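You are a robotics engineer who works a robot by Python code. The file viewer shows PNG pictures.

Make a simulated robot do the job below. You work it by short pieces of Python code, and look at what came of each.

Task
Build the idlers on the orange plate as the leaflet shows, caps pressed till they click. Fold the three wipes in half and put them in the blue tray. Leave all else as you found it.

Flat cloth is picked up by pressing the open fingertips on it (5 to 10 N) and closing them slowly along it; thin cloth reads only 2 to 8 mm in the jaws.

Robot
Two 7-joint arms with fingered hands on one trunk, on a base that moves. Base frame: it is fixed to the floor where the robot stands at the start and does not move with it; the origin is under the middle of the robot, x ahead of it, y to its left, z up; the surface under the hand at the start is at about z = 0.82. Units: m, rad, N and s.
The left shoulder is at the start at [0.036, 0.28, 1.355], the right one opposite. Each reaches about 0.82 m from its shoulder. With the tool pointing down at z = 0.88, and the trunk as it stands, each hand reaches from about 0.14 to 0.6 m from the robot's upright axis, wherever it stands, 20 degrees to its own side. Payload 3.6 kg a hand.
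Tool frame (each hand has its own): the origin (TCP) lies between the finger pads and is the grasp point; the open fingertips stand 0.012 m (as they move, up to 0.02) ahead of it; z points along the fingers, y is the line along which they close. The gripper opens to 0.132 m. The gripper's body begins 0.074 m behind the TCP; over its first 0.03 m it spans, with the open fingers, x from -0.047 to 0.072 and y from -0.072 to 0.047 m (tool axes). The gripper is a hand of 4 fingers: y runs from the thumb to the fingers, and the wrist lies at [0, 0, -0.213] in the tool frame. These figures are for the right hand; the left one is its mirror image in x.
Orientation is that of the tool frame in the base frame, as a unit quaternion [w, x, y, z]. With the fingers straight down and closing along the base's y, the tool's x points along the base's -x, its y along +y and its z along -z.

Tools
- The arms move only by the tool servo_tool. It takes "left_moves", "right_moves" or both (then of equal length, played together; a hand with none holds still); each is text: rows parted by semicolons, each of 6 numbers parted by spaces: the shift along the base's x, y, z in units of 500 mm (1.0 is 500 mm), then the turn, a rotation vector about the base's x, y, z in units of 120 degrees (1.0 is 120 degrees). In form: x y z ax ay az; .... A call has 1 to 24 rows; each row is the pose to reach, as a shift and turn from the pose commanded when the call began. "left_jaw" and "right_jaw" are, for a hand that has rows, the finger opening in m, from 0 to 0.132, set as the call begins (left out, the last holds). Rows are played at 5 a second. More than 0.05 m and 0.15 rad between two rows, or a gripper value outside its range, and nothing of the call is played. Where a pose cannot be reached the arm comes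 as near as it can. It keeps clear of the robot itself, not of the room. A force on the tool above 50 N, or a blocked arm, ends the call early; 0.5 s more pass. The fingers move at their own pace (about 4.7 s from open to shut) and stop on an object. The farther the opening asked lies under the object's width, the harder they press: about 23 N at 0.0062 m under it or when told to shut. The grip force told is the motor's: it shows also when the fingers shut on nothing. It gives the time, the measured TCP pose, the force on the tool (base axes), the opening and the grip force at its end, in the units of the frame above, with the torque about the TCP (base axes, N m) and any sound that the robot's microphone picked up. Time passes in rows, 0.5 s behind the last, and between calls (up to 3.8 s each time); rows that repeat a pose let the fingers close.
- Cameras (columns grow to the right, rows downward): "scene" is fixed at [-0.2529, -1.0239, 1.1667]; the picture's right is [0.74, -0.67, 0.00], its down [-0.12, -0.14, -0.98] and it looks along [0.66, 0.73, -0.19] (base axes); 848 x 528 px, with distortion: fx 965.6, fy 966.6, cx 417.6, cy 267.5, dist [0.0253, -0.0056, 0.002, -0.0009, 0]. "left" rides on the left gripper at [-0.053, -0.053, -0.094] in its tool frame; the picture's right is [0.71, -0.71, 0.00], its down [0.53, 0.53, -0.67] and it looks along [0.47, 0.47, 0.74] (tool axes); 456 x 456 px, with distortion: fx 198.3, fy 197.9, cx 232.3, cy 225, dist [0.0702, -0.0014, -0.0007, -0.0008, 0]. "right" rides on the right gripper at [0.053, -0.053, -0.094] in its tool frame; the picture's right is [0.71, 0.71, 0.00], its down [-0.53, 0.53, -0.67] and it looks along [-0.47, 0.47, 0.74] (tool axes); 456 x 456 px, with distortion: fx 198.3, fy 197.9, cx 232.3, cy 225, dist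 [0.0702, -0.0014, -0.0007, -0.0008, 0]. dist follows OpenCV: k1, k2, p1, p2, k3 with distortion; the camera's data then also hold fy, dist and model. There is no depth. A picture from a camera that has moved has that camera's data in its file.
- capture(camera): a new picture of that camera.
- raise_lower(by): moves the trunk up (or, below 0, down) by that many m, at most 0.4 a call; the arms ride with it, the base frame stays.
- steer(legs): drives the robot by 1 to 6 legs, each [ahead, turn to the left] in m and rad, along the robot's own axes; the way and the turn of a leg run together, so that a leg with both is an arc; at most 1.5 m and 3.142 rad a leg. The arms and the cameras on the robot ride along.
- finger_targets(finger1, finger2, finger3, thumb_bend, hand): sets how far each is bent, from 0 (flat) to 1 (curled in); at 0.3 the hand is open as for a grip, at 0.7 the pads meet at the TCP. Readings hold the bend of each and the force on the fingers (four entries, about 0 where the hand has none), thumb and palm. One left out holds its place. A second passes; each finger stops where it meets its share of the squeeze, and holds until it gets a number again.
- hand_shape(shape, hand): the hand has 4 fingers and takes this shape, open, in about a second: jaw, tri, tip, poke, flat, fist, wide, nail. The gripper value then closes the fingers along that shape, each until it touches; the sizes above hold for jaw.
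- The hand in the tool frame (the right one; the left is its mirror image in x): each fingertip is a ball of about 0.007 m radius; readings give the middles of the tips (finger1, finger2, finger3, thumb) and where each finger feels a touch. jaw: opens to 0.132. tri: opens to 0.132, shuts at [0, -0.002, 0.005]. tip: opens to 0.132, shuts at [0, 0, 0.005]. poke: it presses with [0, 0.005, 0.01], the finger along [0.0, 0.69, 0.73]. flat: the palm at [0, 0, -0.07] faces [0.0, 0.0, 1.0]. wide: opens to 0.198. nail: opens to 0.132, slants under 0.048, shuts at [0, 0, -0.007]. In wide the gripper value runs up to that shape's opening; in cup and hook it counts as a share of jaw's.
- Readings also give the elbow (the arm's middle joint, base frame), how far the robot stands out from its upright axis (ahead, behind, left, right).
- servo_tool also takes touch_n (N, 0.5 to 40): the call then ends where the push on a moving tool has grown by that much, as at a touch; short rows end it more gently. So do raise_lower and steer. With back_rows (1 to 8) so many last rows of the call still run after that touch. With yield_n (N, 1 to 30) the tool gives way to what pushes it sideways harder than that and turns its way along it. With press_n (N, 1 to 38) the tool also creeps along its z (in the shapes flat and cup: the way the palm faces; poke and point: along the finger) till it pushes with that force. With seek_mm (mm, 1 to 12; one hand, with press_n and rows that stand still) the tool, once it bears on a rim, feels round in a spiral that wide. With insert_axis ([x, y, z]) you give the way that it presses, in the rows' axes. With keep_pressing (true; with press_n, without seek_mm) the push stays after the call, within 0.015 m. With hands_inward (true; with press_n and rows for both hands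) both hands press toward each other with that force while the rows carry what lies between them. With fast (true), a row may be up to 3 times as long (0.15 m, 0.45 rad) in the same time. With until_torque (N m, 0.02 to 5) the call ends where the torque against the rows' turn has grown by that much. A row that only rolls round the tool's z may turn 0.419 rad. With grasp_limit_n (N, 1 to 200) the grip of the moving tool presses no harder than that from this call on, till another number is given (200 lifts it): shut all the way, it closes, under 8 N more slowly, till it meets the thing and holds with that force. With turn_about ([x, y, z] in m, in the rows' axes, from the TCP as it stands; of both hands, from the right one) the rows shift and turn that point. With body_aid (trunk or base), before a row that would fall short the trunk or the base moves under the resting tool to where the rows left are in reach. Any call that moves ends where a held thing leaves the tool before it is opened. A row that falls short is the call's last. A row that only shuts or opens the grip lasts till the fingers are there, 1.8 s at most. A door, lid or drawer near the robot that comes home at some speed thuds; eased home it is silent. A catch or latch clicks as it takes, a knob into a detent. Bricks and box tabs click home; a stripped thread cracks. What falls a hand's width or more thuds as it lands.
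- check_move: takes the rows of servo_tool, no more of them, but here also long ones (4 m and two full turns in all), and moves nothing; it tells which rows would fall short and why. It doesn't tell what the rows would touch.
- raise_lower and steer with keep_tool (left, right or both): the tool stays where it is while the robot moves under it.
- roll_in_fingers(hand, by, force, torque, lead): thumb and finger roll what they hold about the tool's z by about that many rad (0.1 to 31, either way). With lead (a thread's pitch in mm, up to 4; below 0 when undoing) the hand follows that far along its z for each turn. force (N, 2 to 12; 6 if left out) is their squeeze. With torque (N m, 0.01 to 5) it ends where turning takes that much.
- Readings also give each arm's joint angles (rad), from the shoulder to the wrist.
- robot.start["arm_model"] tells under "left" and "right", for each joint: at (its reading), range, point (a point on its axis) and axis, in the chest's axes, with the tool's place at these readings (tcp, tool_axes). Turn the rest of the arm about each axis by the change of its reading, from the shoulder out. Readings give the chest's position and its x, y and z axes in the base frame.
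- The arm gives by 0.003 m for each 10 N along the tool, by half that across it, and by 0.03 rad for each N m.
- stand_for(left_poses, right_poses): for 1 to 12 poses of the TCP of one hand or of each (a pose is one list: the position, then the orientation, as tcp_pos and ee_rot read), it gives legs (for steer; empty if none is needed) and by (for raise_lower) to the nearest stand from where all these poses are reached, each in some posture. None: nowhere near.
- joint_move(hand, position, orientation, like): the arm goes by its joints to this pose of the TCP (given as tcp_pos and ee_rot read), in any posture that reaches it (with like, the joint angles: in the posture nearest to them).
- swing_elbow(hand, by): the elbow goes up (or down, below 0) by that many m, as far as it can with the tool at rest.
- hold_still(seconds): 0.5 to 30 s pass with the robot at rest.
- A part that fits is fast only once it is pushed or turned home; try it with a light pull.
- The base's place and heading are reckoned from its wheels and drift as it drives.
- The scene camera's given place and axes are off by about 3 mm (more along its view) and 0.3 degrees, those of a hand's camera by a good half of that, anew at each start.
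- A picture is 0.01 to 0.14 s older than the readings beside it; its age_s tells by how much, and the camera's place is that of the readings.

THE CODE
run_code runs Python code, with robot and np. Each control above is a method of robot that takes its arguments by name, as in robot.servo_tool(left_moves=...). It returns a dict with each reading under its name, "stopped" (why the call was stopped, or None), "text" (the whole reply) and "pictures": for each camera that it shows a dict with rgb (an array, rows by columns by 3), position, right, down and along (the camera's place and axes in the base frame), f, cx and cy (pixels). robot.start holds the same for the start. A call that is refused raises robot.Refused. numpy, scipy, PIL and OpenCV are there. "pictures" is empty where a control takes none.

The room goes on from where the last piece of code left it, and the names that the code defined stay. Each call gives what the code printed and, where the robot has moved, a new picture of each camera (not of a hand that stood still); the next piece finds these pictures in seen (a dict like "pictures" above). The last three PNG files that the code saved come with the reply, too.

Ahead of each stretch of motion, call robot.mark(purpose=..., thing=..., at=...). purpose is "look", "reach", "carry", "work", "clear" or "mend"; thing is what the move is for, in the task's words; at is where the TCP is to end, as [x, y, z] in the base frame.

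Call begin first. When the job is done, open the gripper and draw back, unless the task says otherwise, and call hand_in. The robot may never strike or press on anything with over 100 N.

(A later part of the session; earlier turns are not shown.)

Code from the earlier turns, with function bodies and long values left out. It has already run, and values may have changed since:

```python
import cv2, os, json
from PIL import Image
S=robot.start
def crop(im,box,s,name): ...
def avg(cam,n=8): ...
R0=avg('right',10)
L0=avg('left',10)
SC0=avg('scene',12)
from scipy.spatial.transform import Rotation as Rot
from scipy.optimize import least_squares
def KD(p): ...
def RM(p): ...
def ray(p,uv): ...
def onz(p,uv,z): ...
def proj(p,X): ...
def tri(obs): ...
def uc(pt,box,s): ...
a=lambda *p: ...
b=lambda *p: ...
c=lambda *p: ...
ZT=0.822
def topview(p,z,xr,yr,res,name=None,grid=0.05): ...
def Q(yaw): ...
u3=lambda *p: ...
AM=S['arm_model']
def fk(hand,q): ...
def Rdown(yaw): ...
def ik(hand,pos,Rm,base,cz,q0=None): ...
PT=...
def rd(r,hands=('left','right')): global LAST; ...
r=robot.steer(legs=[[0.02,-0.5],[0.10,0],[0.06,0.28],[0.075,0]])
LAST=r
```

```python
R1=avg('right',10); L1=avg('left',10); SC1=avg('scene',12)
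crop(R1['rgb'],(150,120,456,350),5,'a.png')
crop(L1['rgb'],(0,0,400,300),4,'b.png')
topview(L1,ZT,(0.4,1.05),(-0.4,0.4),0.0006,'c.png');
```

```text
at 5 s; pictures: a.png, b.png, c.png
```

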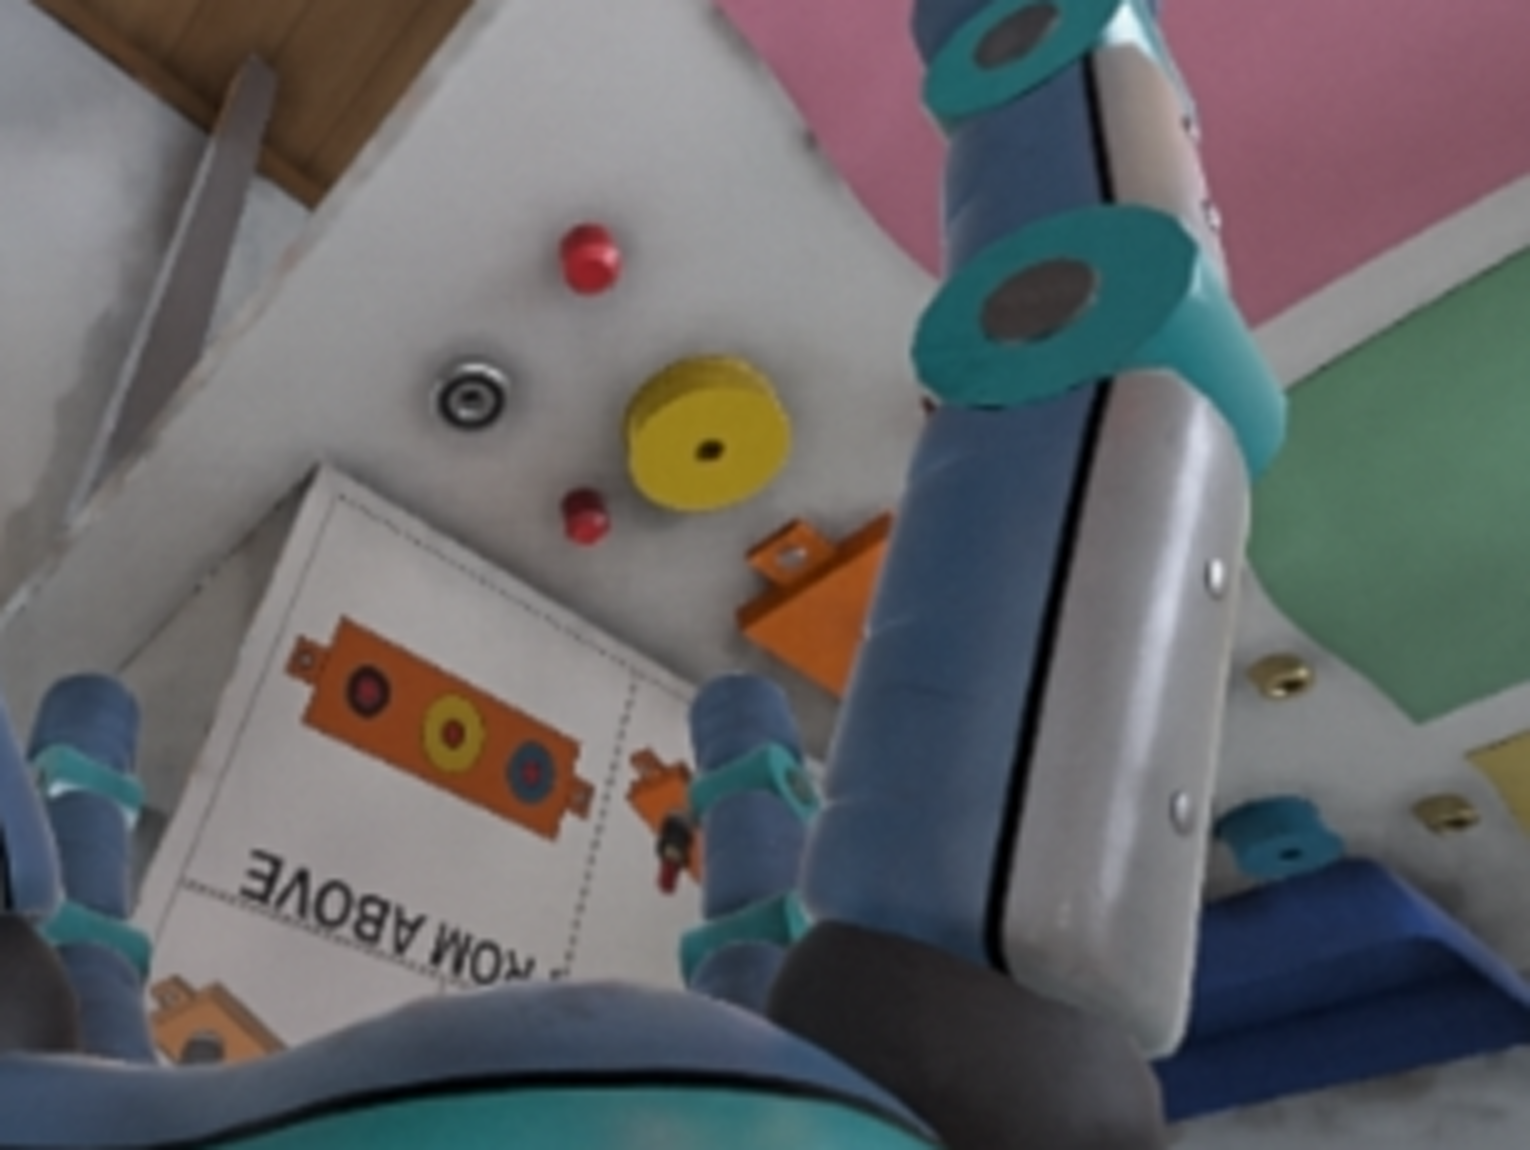

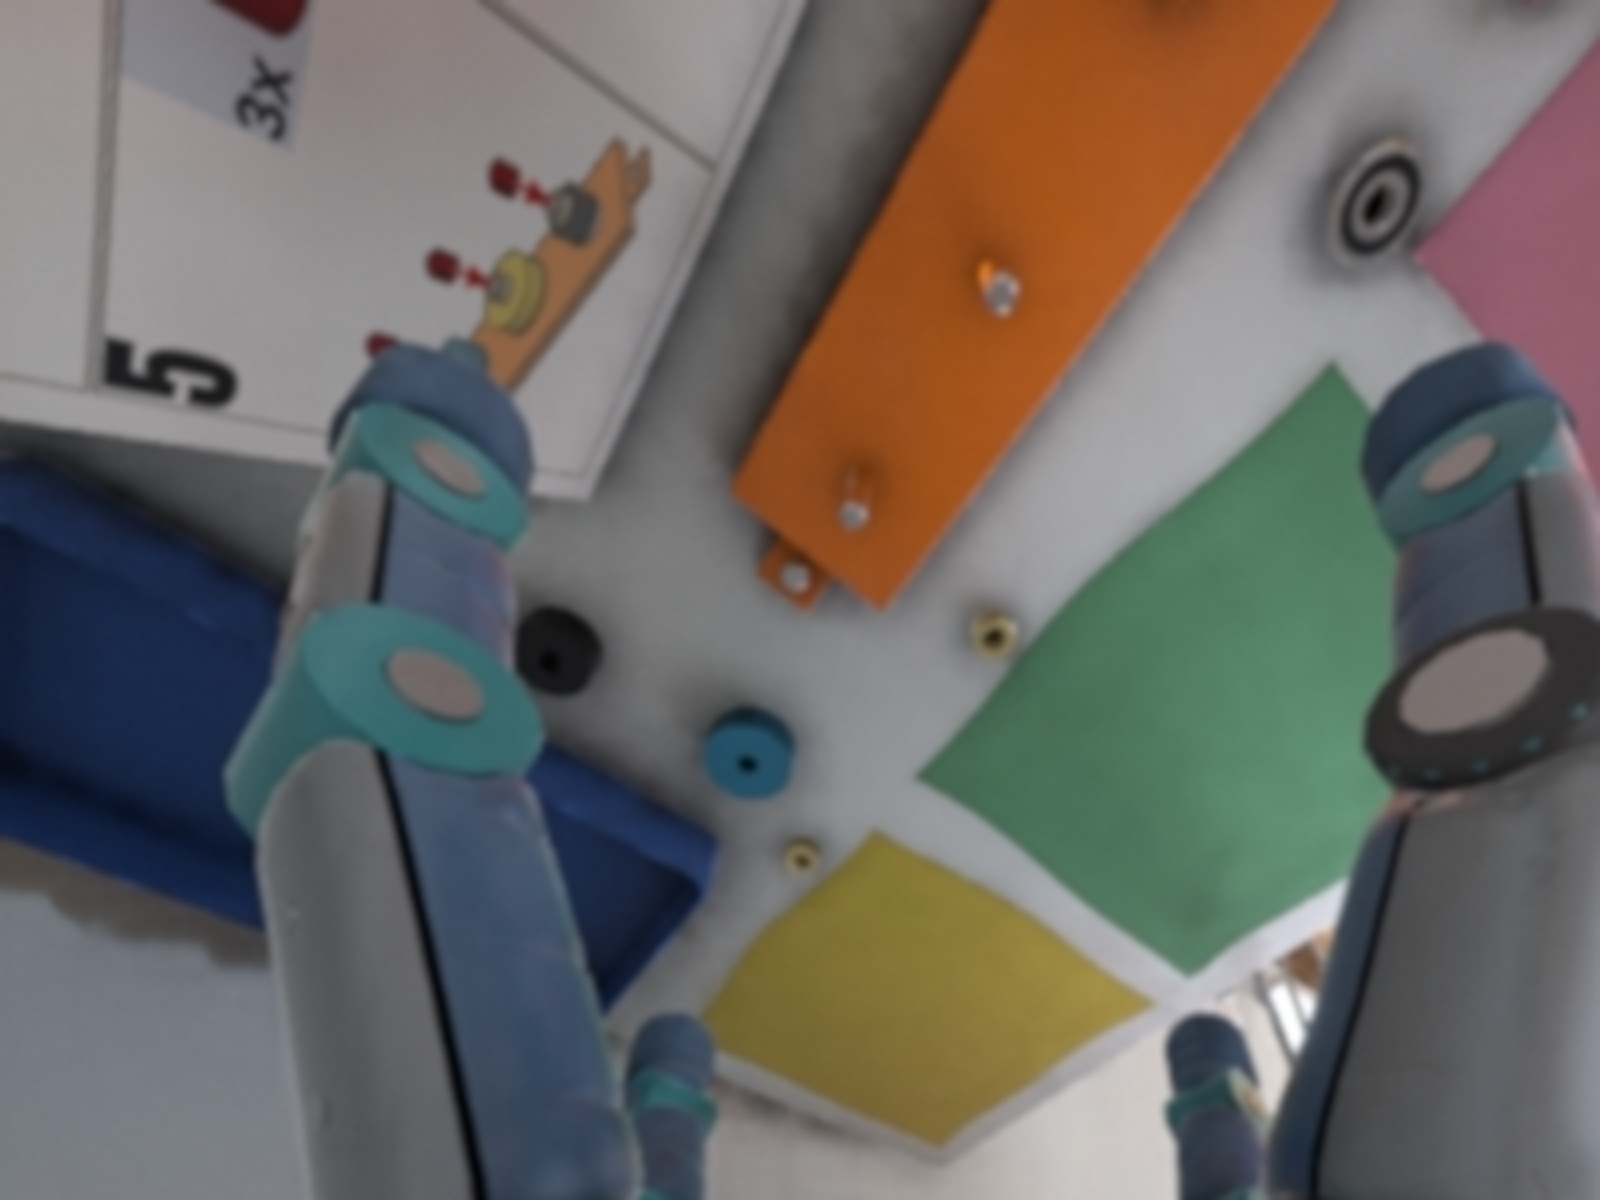

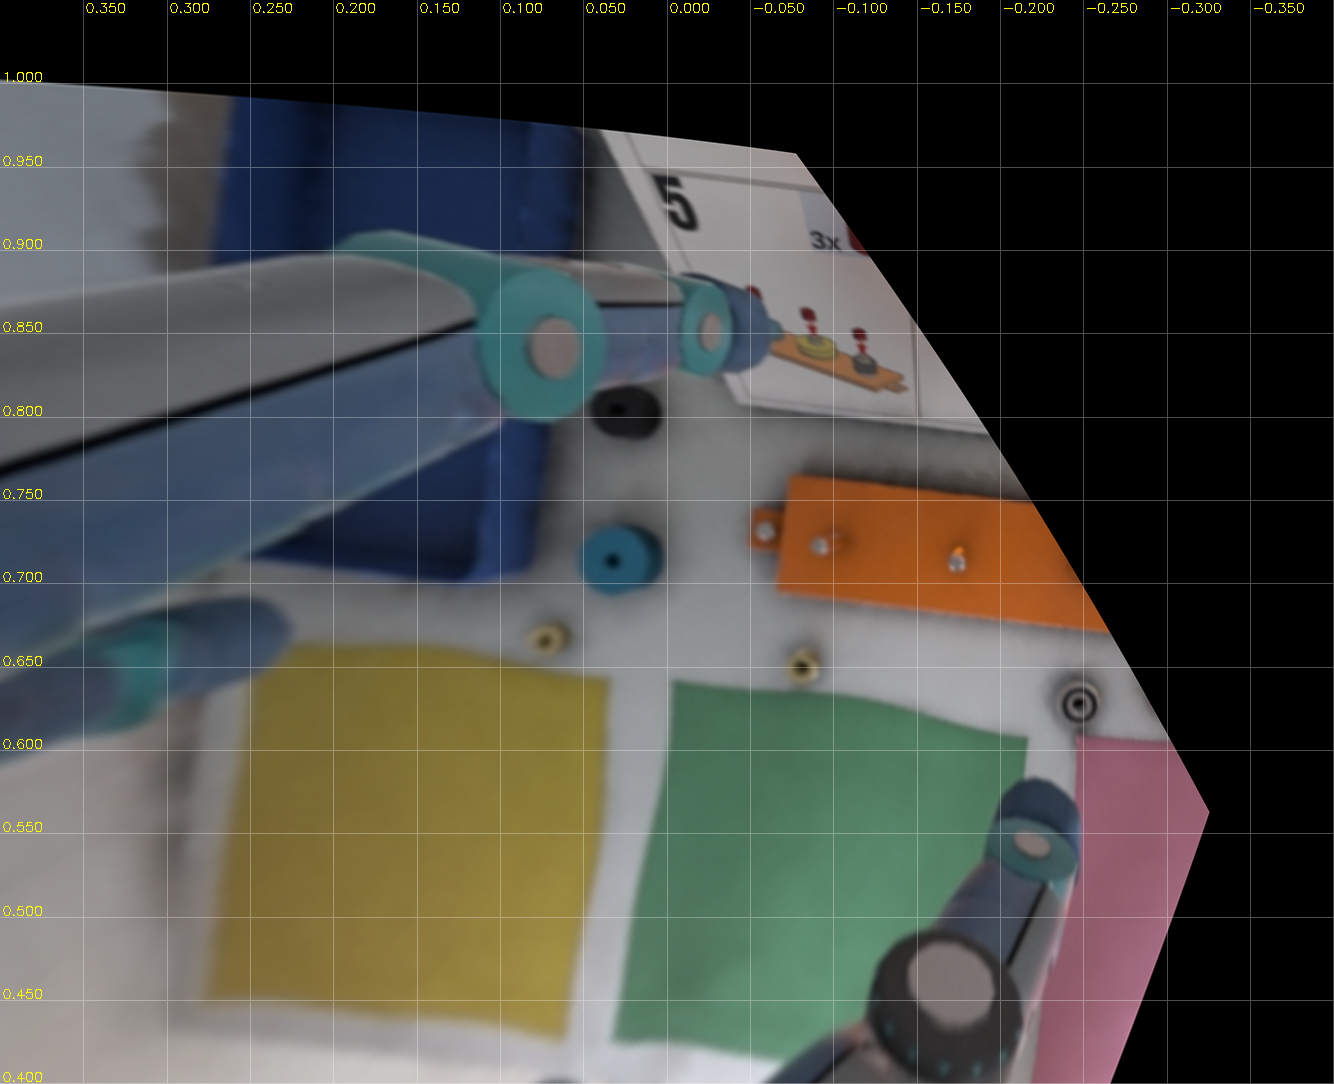

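```python
def enh(im,box,s,name,sig=12,gain=8):
    x0,y0,x1,y1=box
    g=im[y0:y1,x0:x1].astype(np.float32).mean(2); l=np.log(g+5)
    h=cv2.GaussianBlur(l,(0,0),0.8)-cv2.GaussianBlur(l,(0,0),sig)
    o=(128+h*gain*128).clip(0,255).astype(np.uint8)
    Image.fromarray(cv2.resize(o,None,fx=s,fy=s,interpolation=cv2.INTER_CUBIC)).save(name)
enh(SC0['rgb'],(170,240,680,470),3,'a.png')
g=(255*(SC1['rgb']/255.)**0.5).astype(np.uint8); crop(g,(340,235,560,345),7,'b.png')
g=(255*(L1['rgb']/255.)**0.5).astype(np.uint8); crop(g,(0,70,240,290),6,'c.png');
```

```text
at 5 s; pictures: a.png, b.png, c.png
```

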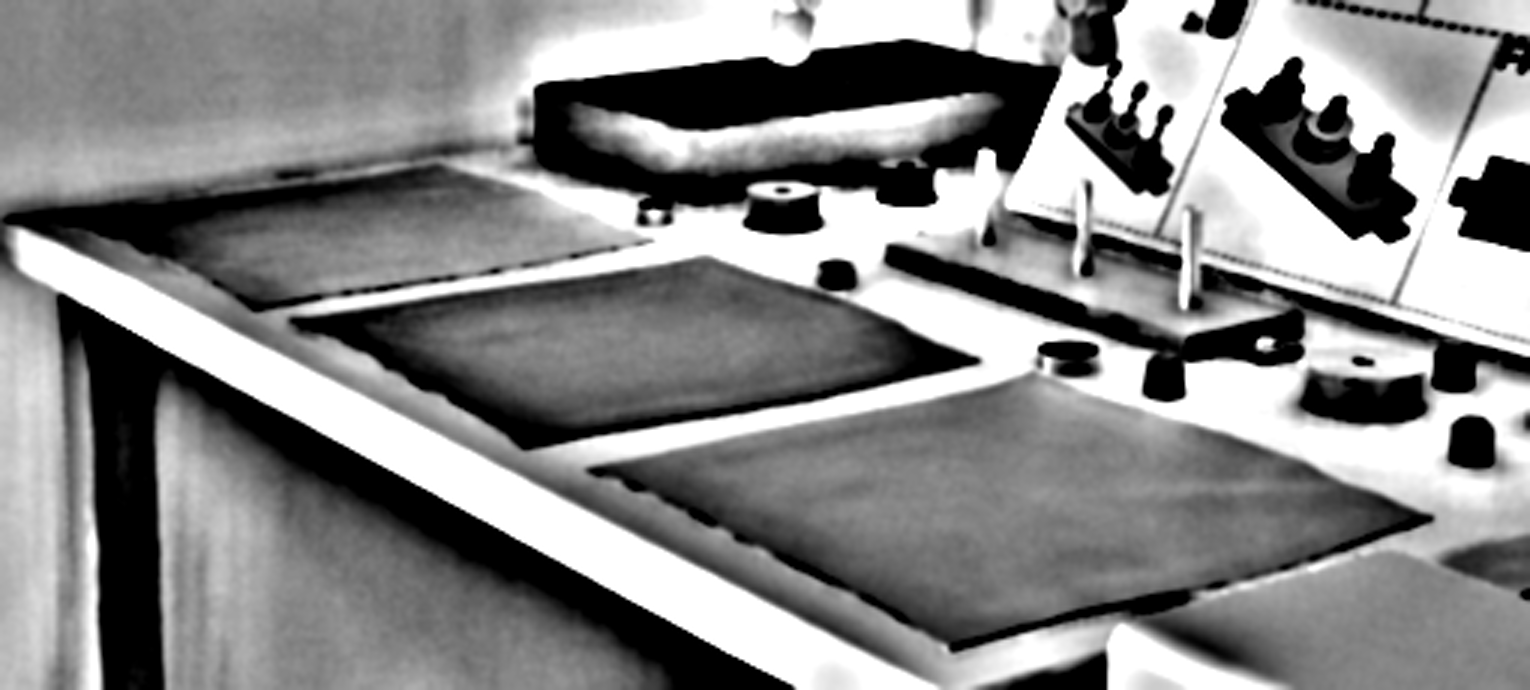

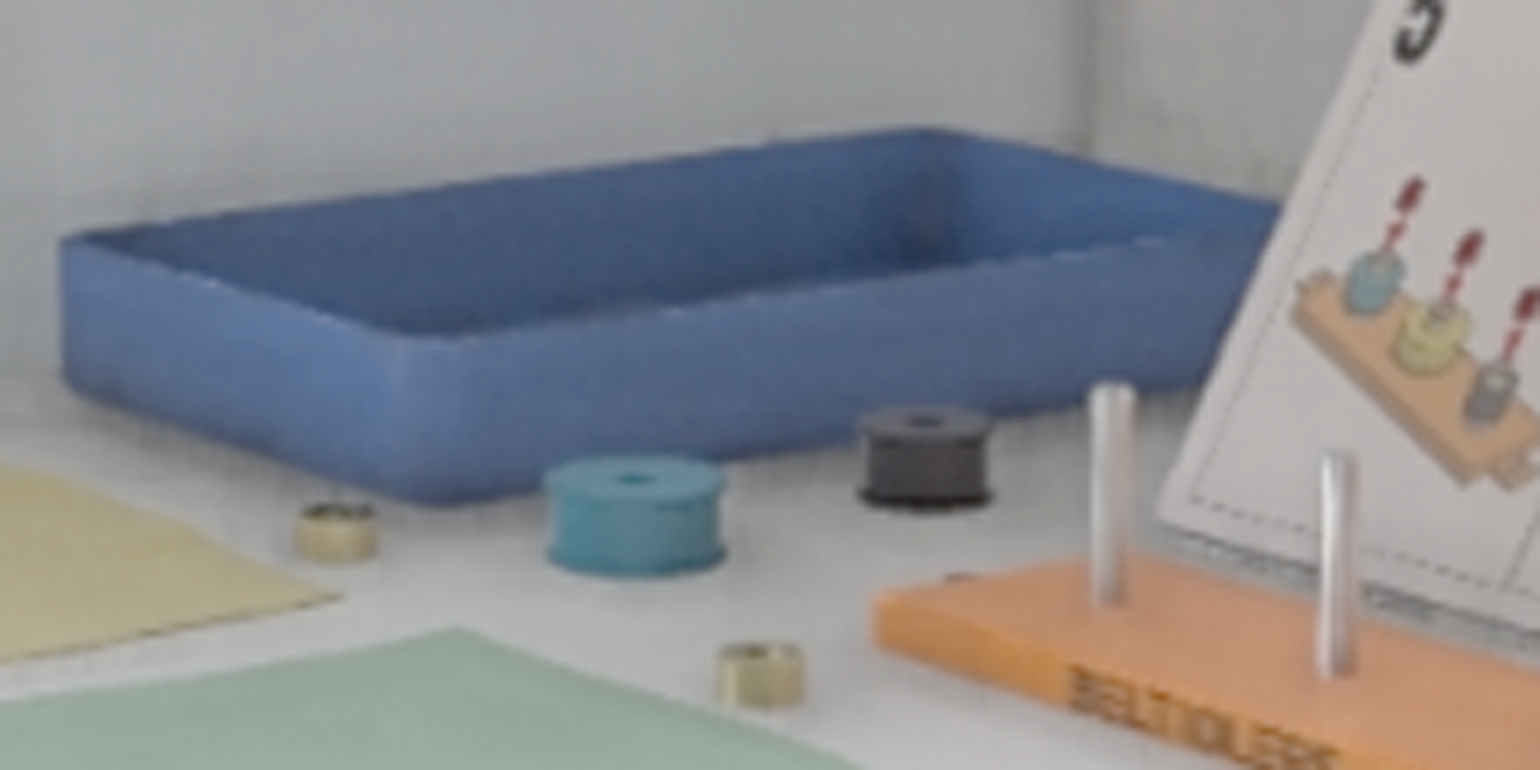

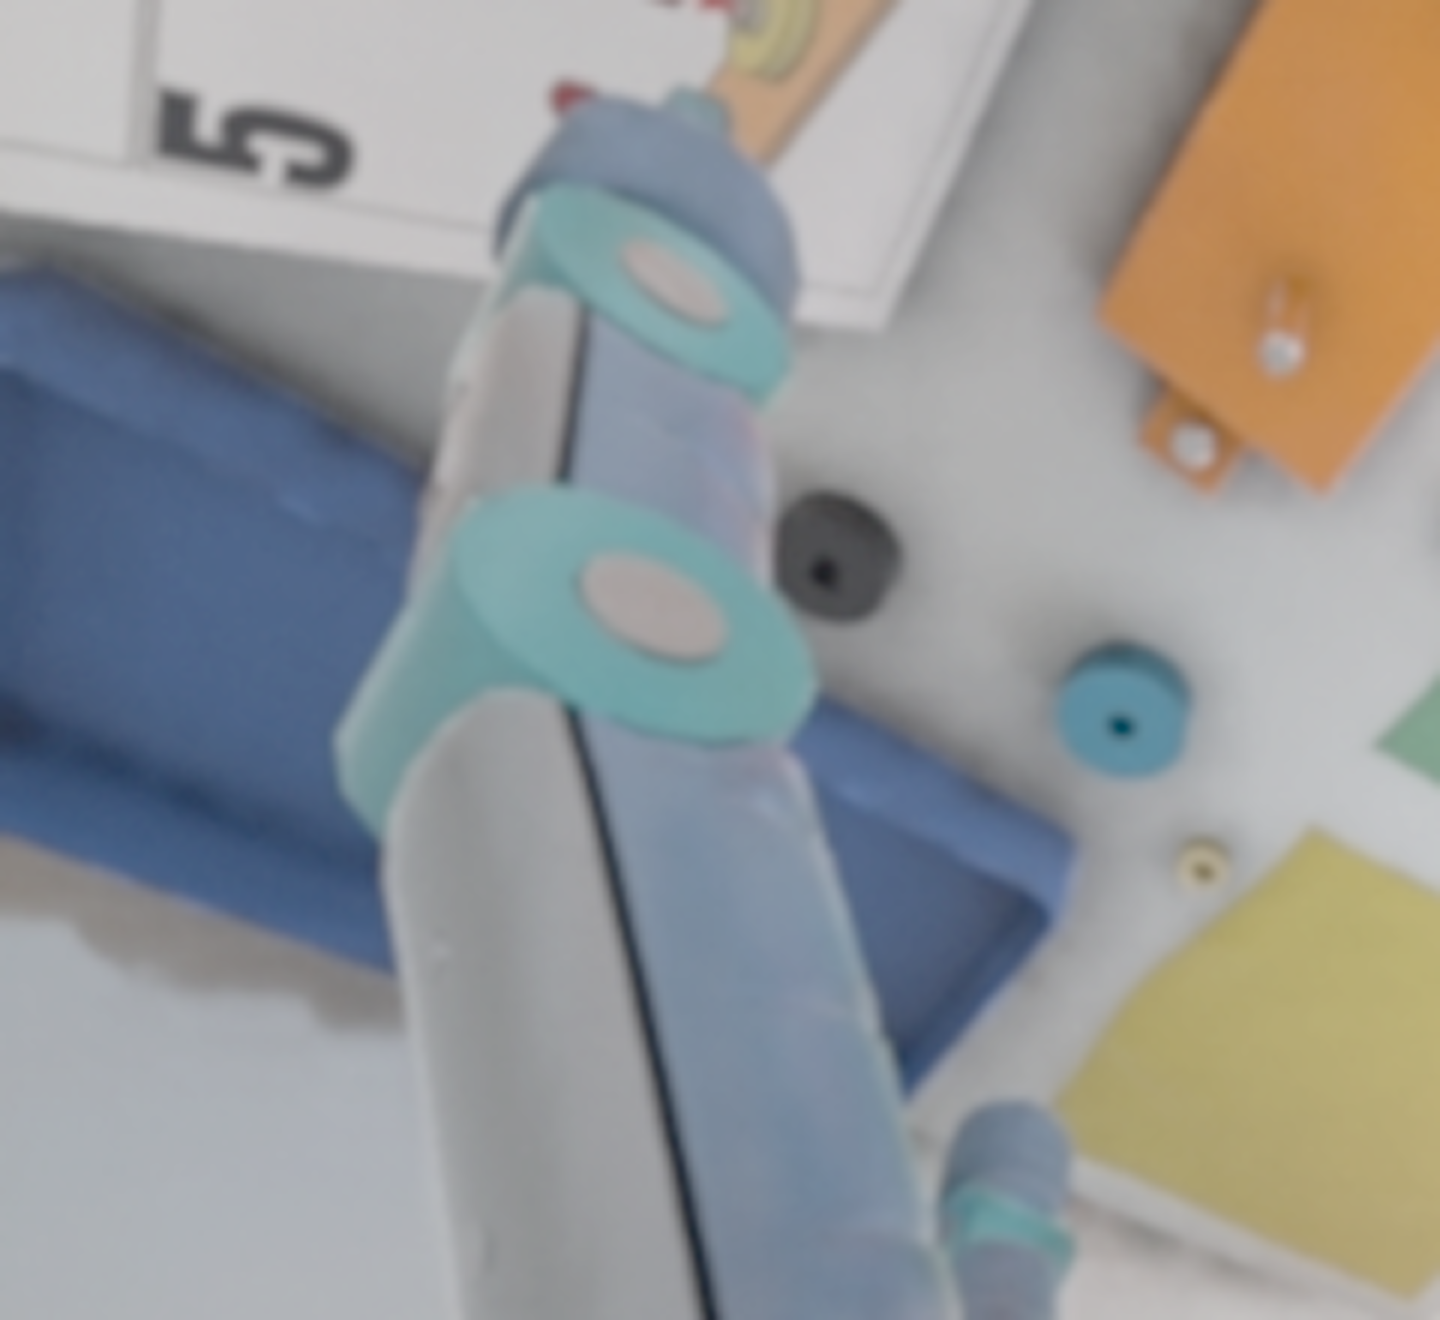

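```python
from scipy.interpolate import PchipInterpolator
def pose(h):
    q=LAST[h+'_ee_rot']; return np.array(LAST[h+'_tcp_pos'],float),Rot.from_quat([q[1],q[2],q[3],q[0]])
def RY(yaw,tilt=None):
    r=Rot.from_matrix(Rdown(yaw))
    return r if tilt is None else Rot.from_rotvec(np.radians(tilt))*r
def fmt(rows): return '; '.join(' '.join('%.5f'%v for v in np.r_[np.array(r[:3])/0.5,np.array(r[3:6])/np.radians(120)]) for r in rows)
def plan(h,wps,v=0.036,w=0.12,n=None,ease=True):
    "wps: list of (pos, Rot or None); smooth path through them; rows of shift+rotvec"
    p0,r0=pose(h); P=[np.zeros(6)]
    for p,r in wps:
        P.append(np.r_[np.array(p,float)-p0,(r*r0.inv()).as_rotvec() if r is not None else P[-1][3:]])
    P=np.array(P); d=np.maximum(np.linalg.norm(np.diff(P[:,:3],axis=0),axis=1)/v,np.linalg.norm(np.diff(P[:,3:],axis=0),axis=1)/w)+1e-6
    s=np.r_[0,np.cumsum(d)]; f=PchipInterpolator(s,P,axis=0)
    N=n or max(2,int(np.ceil(s[-1]*(1.15 if ease else 1)))+(1 if ease else 0))
    while True:
        t=np.arange(1,N+1)/N
        if ease: t=0.5*t+0.5*(3*t*t-2*t**3)
        rows=f(t*s[-1]); D=np.diff(np.r_[np.zeros((1,6)),rows],axis=0)
        if (np.linalg.norm(D[:,:3],axis=1).max()<0.049 and np.linalg.norm(D[:,3:],axis=1).max()<0.147) or n: return rows
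        N+=1
def go(left=None,right=None,v=0.036,w=0.12,hold=0,check=False,n=None,ease=True,**kw):
    W={h:x for h,x in (('left',left),('right',right)) if x is not None}
    N=n or max(len(plan(h,x,v,w,ease=ease)) for h,x in W.items())
    A={}
    for h,x in W.items():
        rows=list(plan(h,x,v,w,N,ease)); rows+=[rows[-1]]*hold; A[h+'_moves']=fmt(rows)
    if check:
        r=robot.check_move(**A); print(N,'rows:',r['text']); return r
    r=robot.servo_tool(**A,**kw); rd(r,list(W)); return r
def rel(h,rows,**kw):
    r=robot.servo_tool(**{h+'_moves':fmt([np.r_[x,np.zeros(6-len(x))] for x in rows])},**kw); rd(r,[h]); return r
YL,YR=-51,39
a1=lambda *p:uc(p,(150,120),5); b1_=lambda *p:uc(p,(0,0),4)
print('b1',onz(L1,b1_(1379,202),0.830),'b2',onz(R1,a1(470,399),0.830))
go(left=[([0.627,-0.247,1.06],RY(YL))],right=[([0.705,-0.43,1.06],RY(YR))],check=True)
robot.mark(purpose='reach',thing='bearings',at=[0.627,-0.247,1.06])
go(left=[([0.627,-0.247,1.06],RY(YL))],right=[([0.705,-0.43,1.06],RY(YR))],left_jaw=0.038,right_jaw=0.038,n=14);
```

```text
b1 [ 0.6309 -0.2466  0.83  ] b2 [ 0.712  -0.4368  0.83  ]
10 rows: every row is in reach
left fingertips at the last pose, as now bent (base frame): [[0.674, -0.304, 1.055], [0.685, -0.202, 1.055], [0.583, -0.191, 1.055], [0.572, -0.293, 1.055]]
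right fingertips at the last pose, as now bent (base frame): [[0.65, -0.476, 1.055], [0.661, -0.374, 1.055], [0.762, -0.385, 1.055], [0.752, -0.487, 1.055]]
t 8.7 stopped: None
left pos [ 0.6282 -0.2472  1.0603] q [-0.002  0.431  0.903  0.001] F [0.0, 0.0, 0.1] T [0.01, 0.0, 0.0] w 0.0382 g 0.1 elb [0.585, 0.036, 1.2321] 
   ff [0.1, 0.0, 0.0, 0.0, 0.0, 0.0] j [1.169, 0.019, -0.965, 1.264, 1.004, -1.777, 2.189]
right pos [ 0.7063 -0.4299  1.0604] q [-0.002 -0.333  0.943  0.   ] F [0.5, 0.1, 0.1] T [-0.02, 0.07, 0.0] w 0.0385 g 0.0 elb [0.447, -0.559, 1.283] 
   ff [0.0, 0.0, 0.0, 0.1, 0.0, 0.1] j [1.145, 0.703, -1.052, 1.325, -1.829, 1.573, 1.454]
  >> left joints allow a turn about the tool's z of: [5.236, -0.873] | right joints allow a turn about the tool's z of: [1.571, -4.363]
at 9 s; pictures: scene, right, left
```

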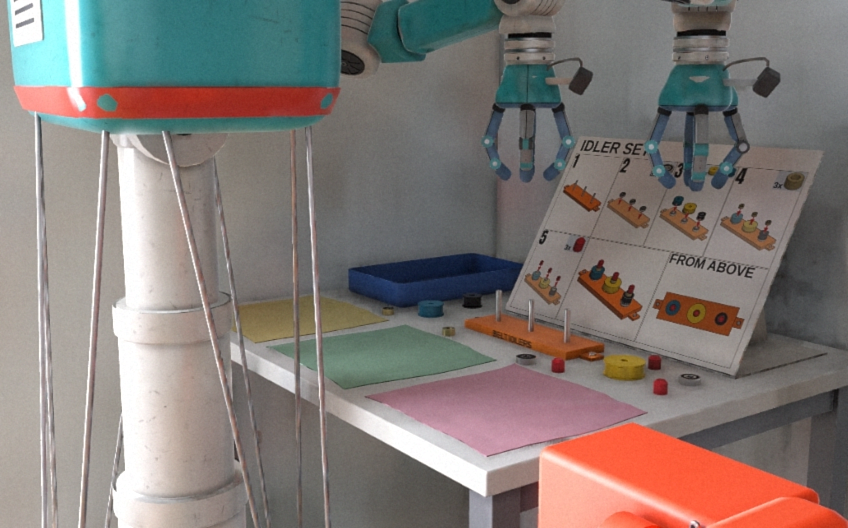

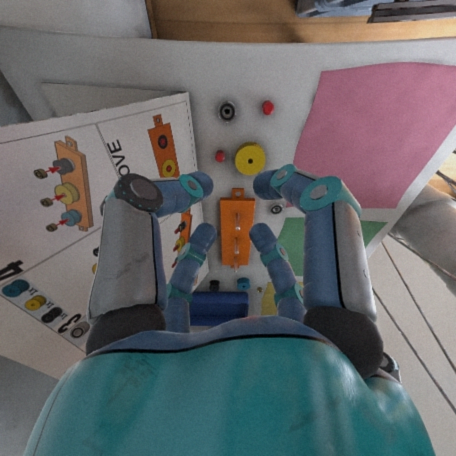

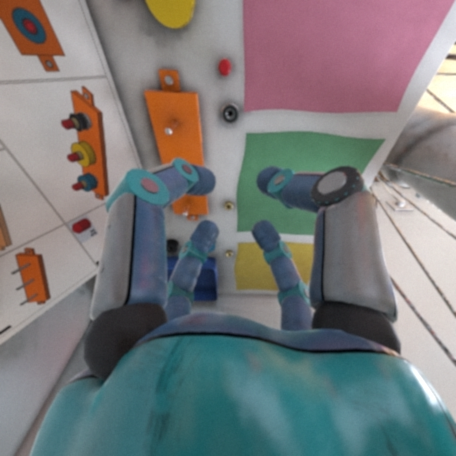

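```python
R2=avg('right',10); L2=avg('left',10); SC2=avg('scene',8)
gam=lambda im,g=0.7:(255*(im/255.)**g).astype(np.uint8)
crop(gam(R2['rgb']),(0,0,330,340),4,'a.png')
crop(gam(L2['rgb']),(130,190,300,320),8,'b.png')
crop(gam(SC2['rgb']),(470,50,800,200),5,'c.png');
print(LAST['left_fingertips'],LAST['right_fingertips'])
```

```text
[[-0.025, -0.0003, 0.0056], [0.0003, 0.0253, 0.0052], [0.0247, 0.0007, 0.0044], [0.0002, -0.0266, 0.0054]] [[0.0251, 0.0, 0.0058], [-0.0003, 0.025, 0.0055], [-0.0253, -0.0003, 0.0046], [0.0, -0.0262, 0.0054]]
at 9 s; pictures: a.png, b.png, c.png
```

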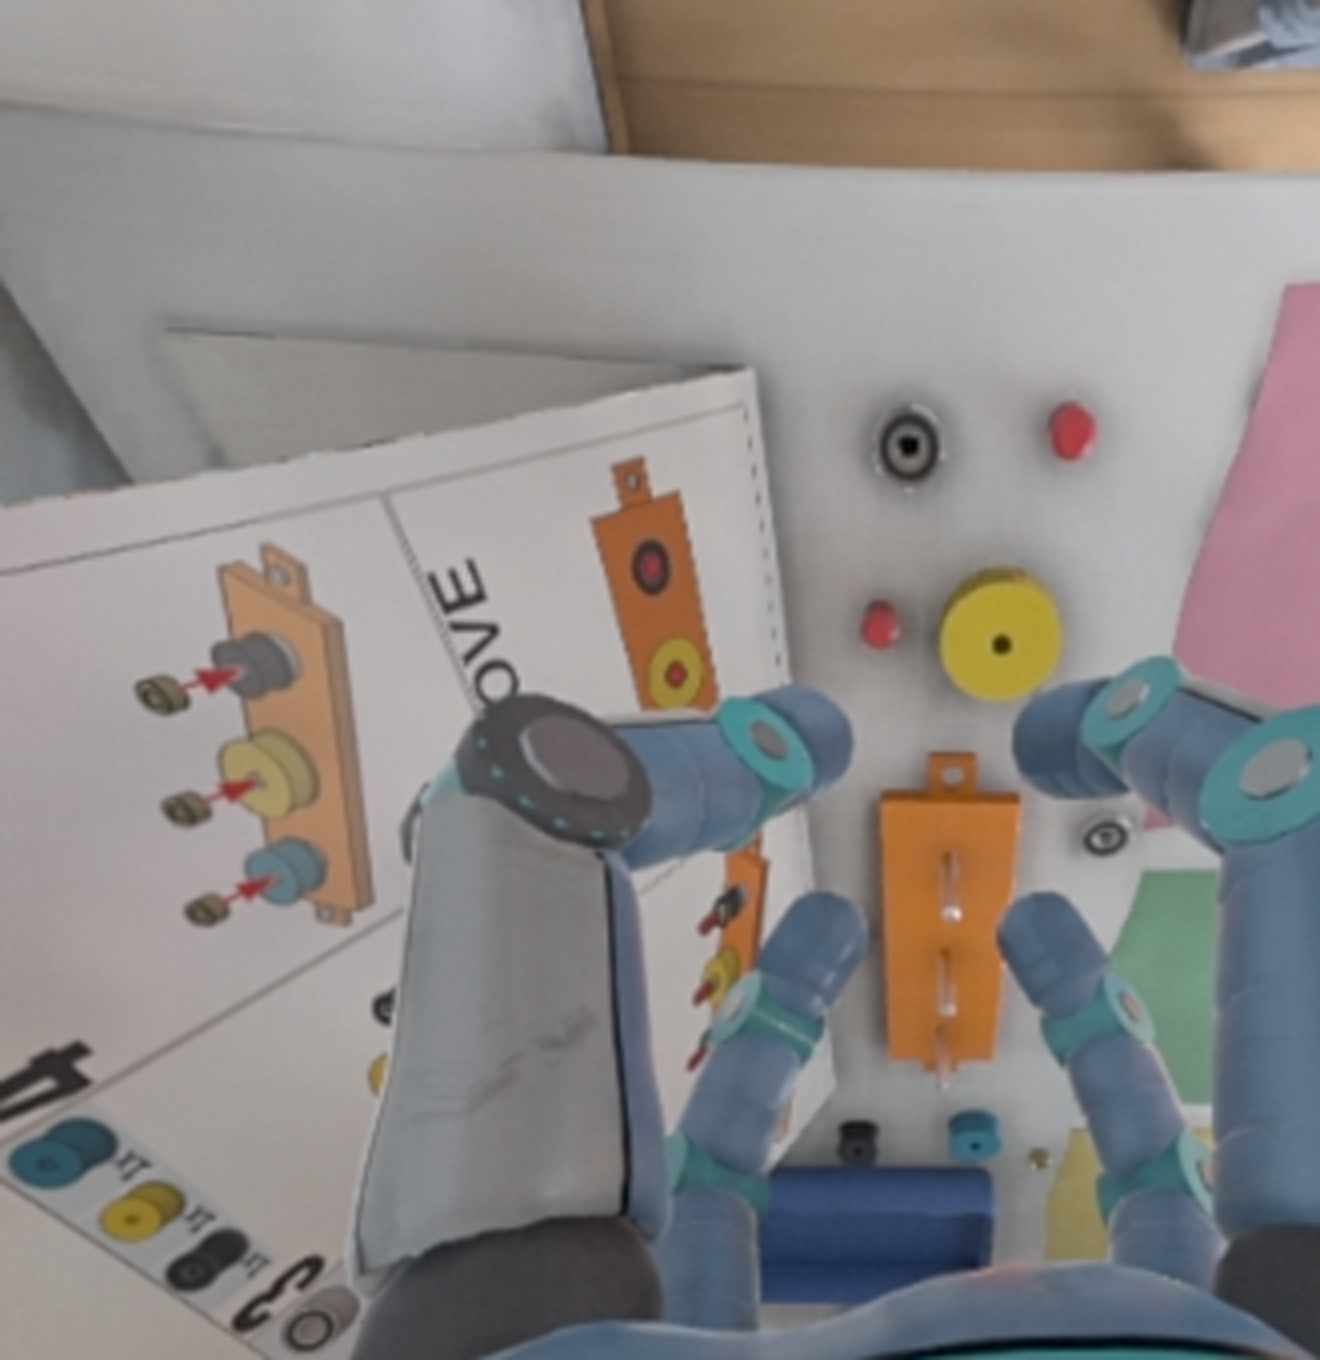

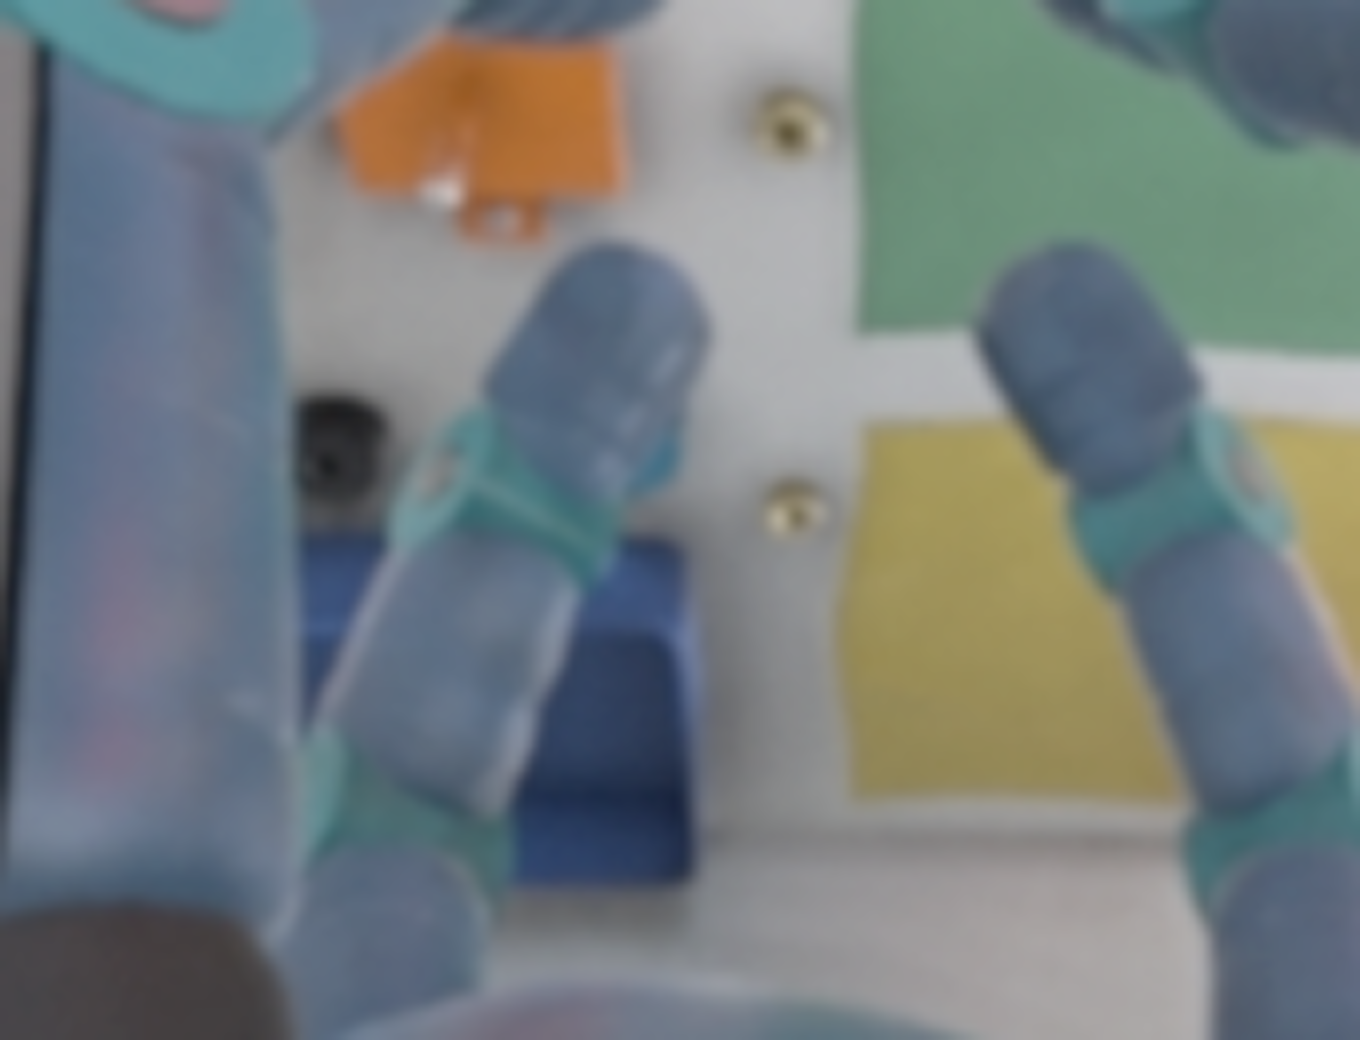

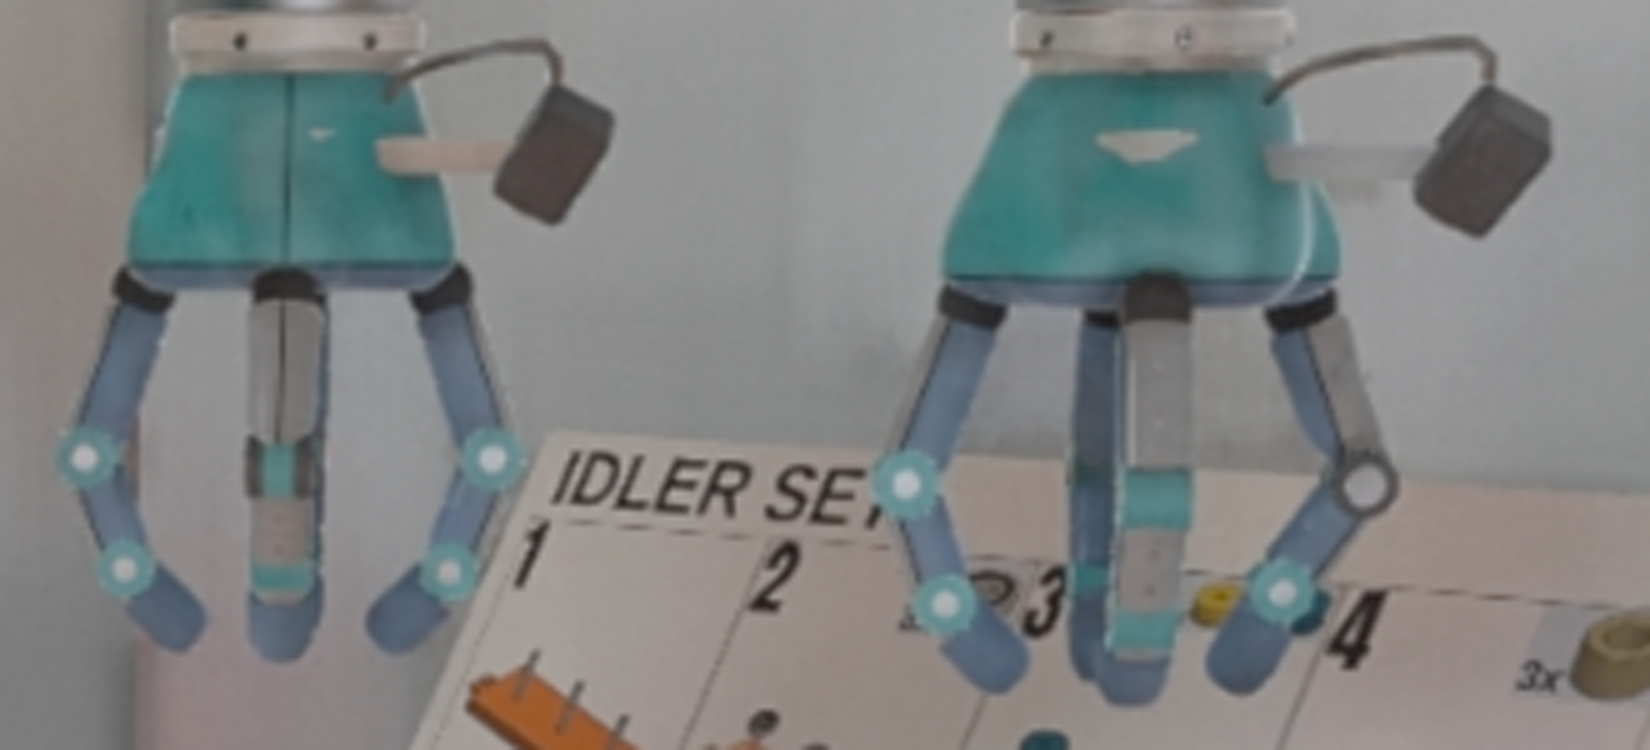

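```python
robot.mark(purpose='reach',thing='bearings',at=[0.628,-0.247,0.885])
r=robot.raise_lower(by=-0.175); rd(r); print(r['chest position'],r['robot x, y, heading'])
R3=avg('right',8); L3=avg('left',8); SC3=avg('scene',8)
crop(gam(R3['rgb']),(100,60,380,340),5,'a.png')
crop(gam(L3['rgb']),(100,60,380,340),5,'b.png')
crop(gam(SC3['rgb']),(440,220,800,420),4,'c.png');
```

```text
t 11.4 stopped: None
left pos [ 0.6279 -0.2472  0.8856] q [-0.001  0.431  0.902  0.001] F [-0.1, -0.2, 0.2] T [0.03, -0.01, 0.01] w 0.0382 g 0.0 elb [0.545, 0.0141, 1.0092] 
   ff [0.1, 0.0, 0.0, 0.0, 0.1, 0.1] j [1.002, -0.147, -0.67, 1.274, 0.606, -1.981, 2.005]
right pos [ 0.7059 -0.4303  0.8861] q [-0.002 -0.332  0.943 -0.001] F [0.1, 0.1, 0.2] T [-0.01, 0.02, -0.01] w 0.0385 g 0.2 elb [0.4499, -0.5648, 1.119] 
   ff [0.0, 0.0, 0.0, 0.0, 0.1, 0.0] j [1.196, 0.742, -1.119, 1.356, -1.777, 1.531, 1.48]
[0.2374, -0.0928, 1.1712] [0.2307, -0.0914, -0.225]
at 11 s; pictures: scene, right, left, a.png, b.png, c.png
```

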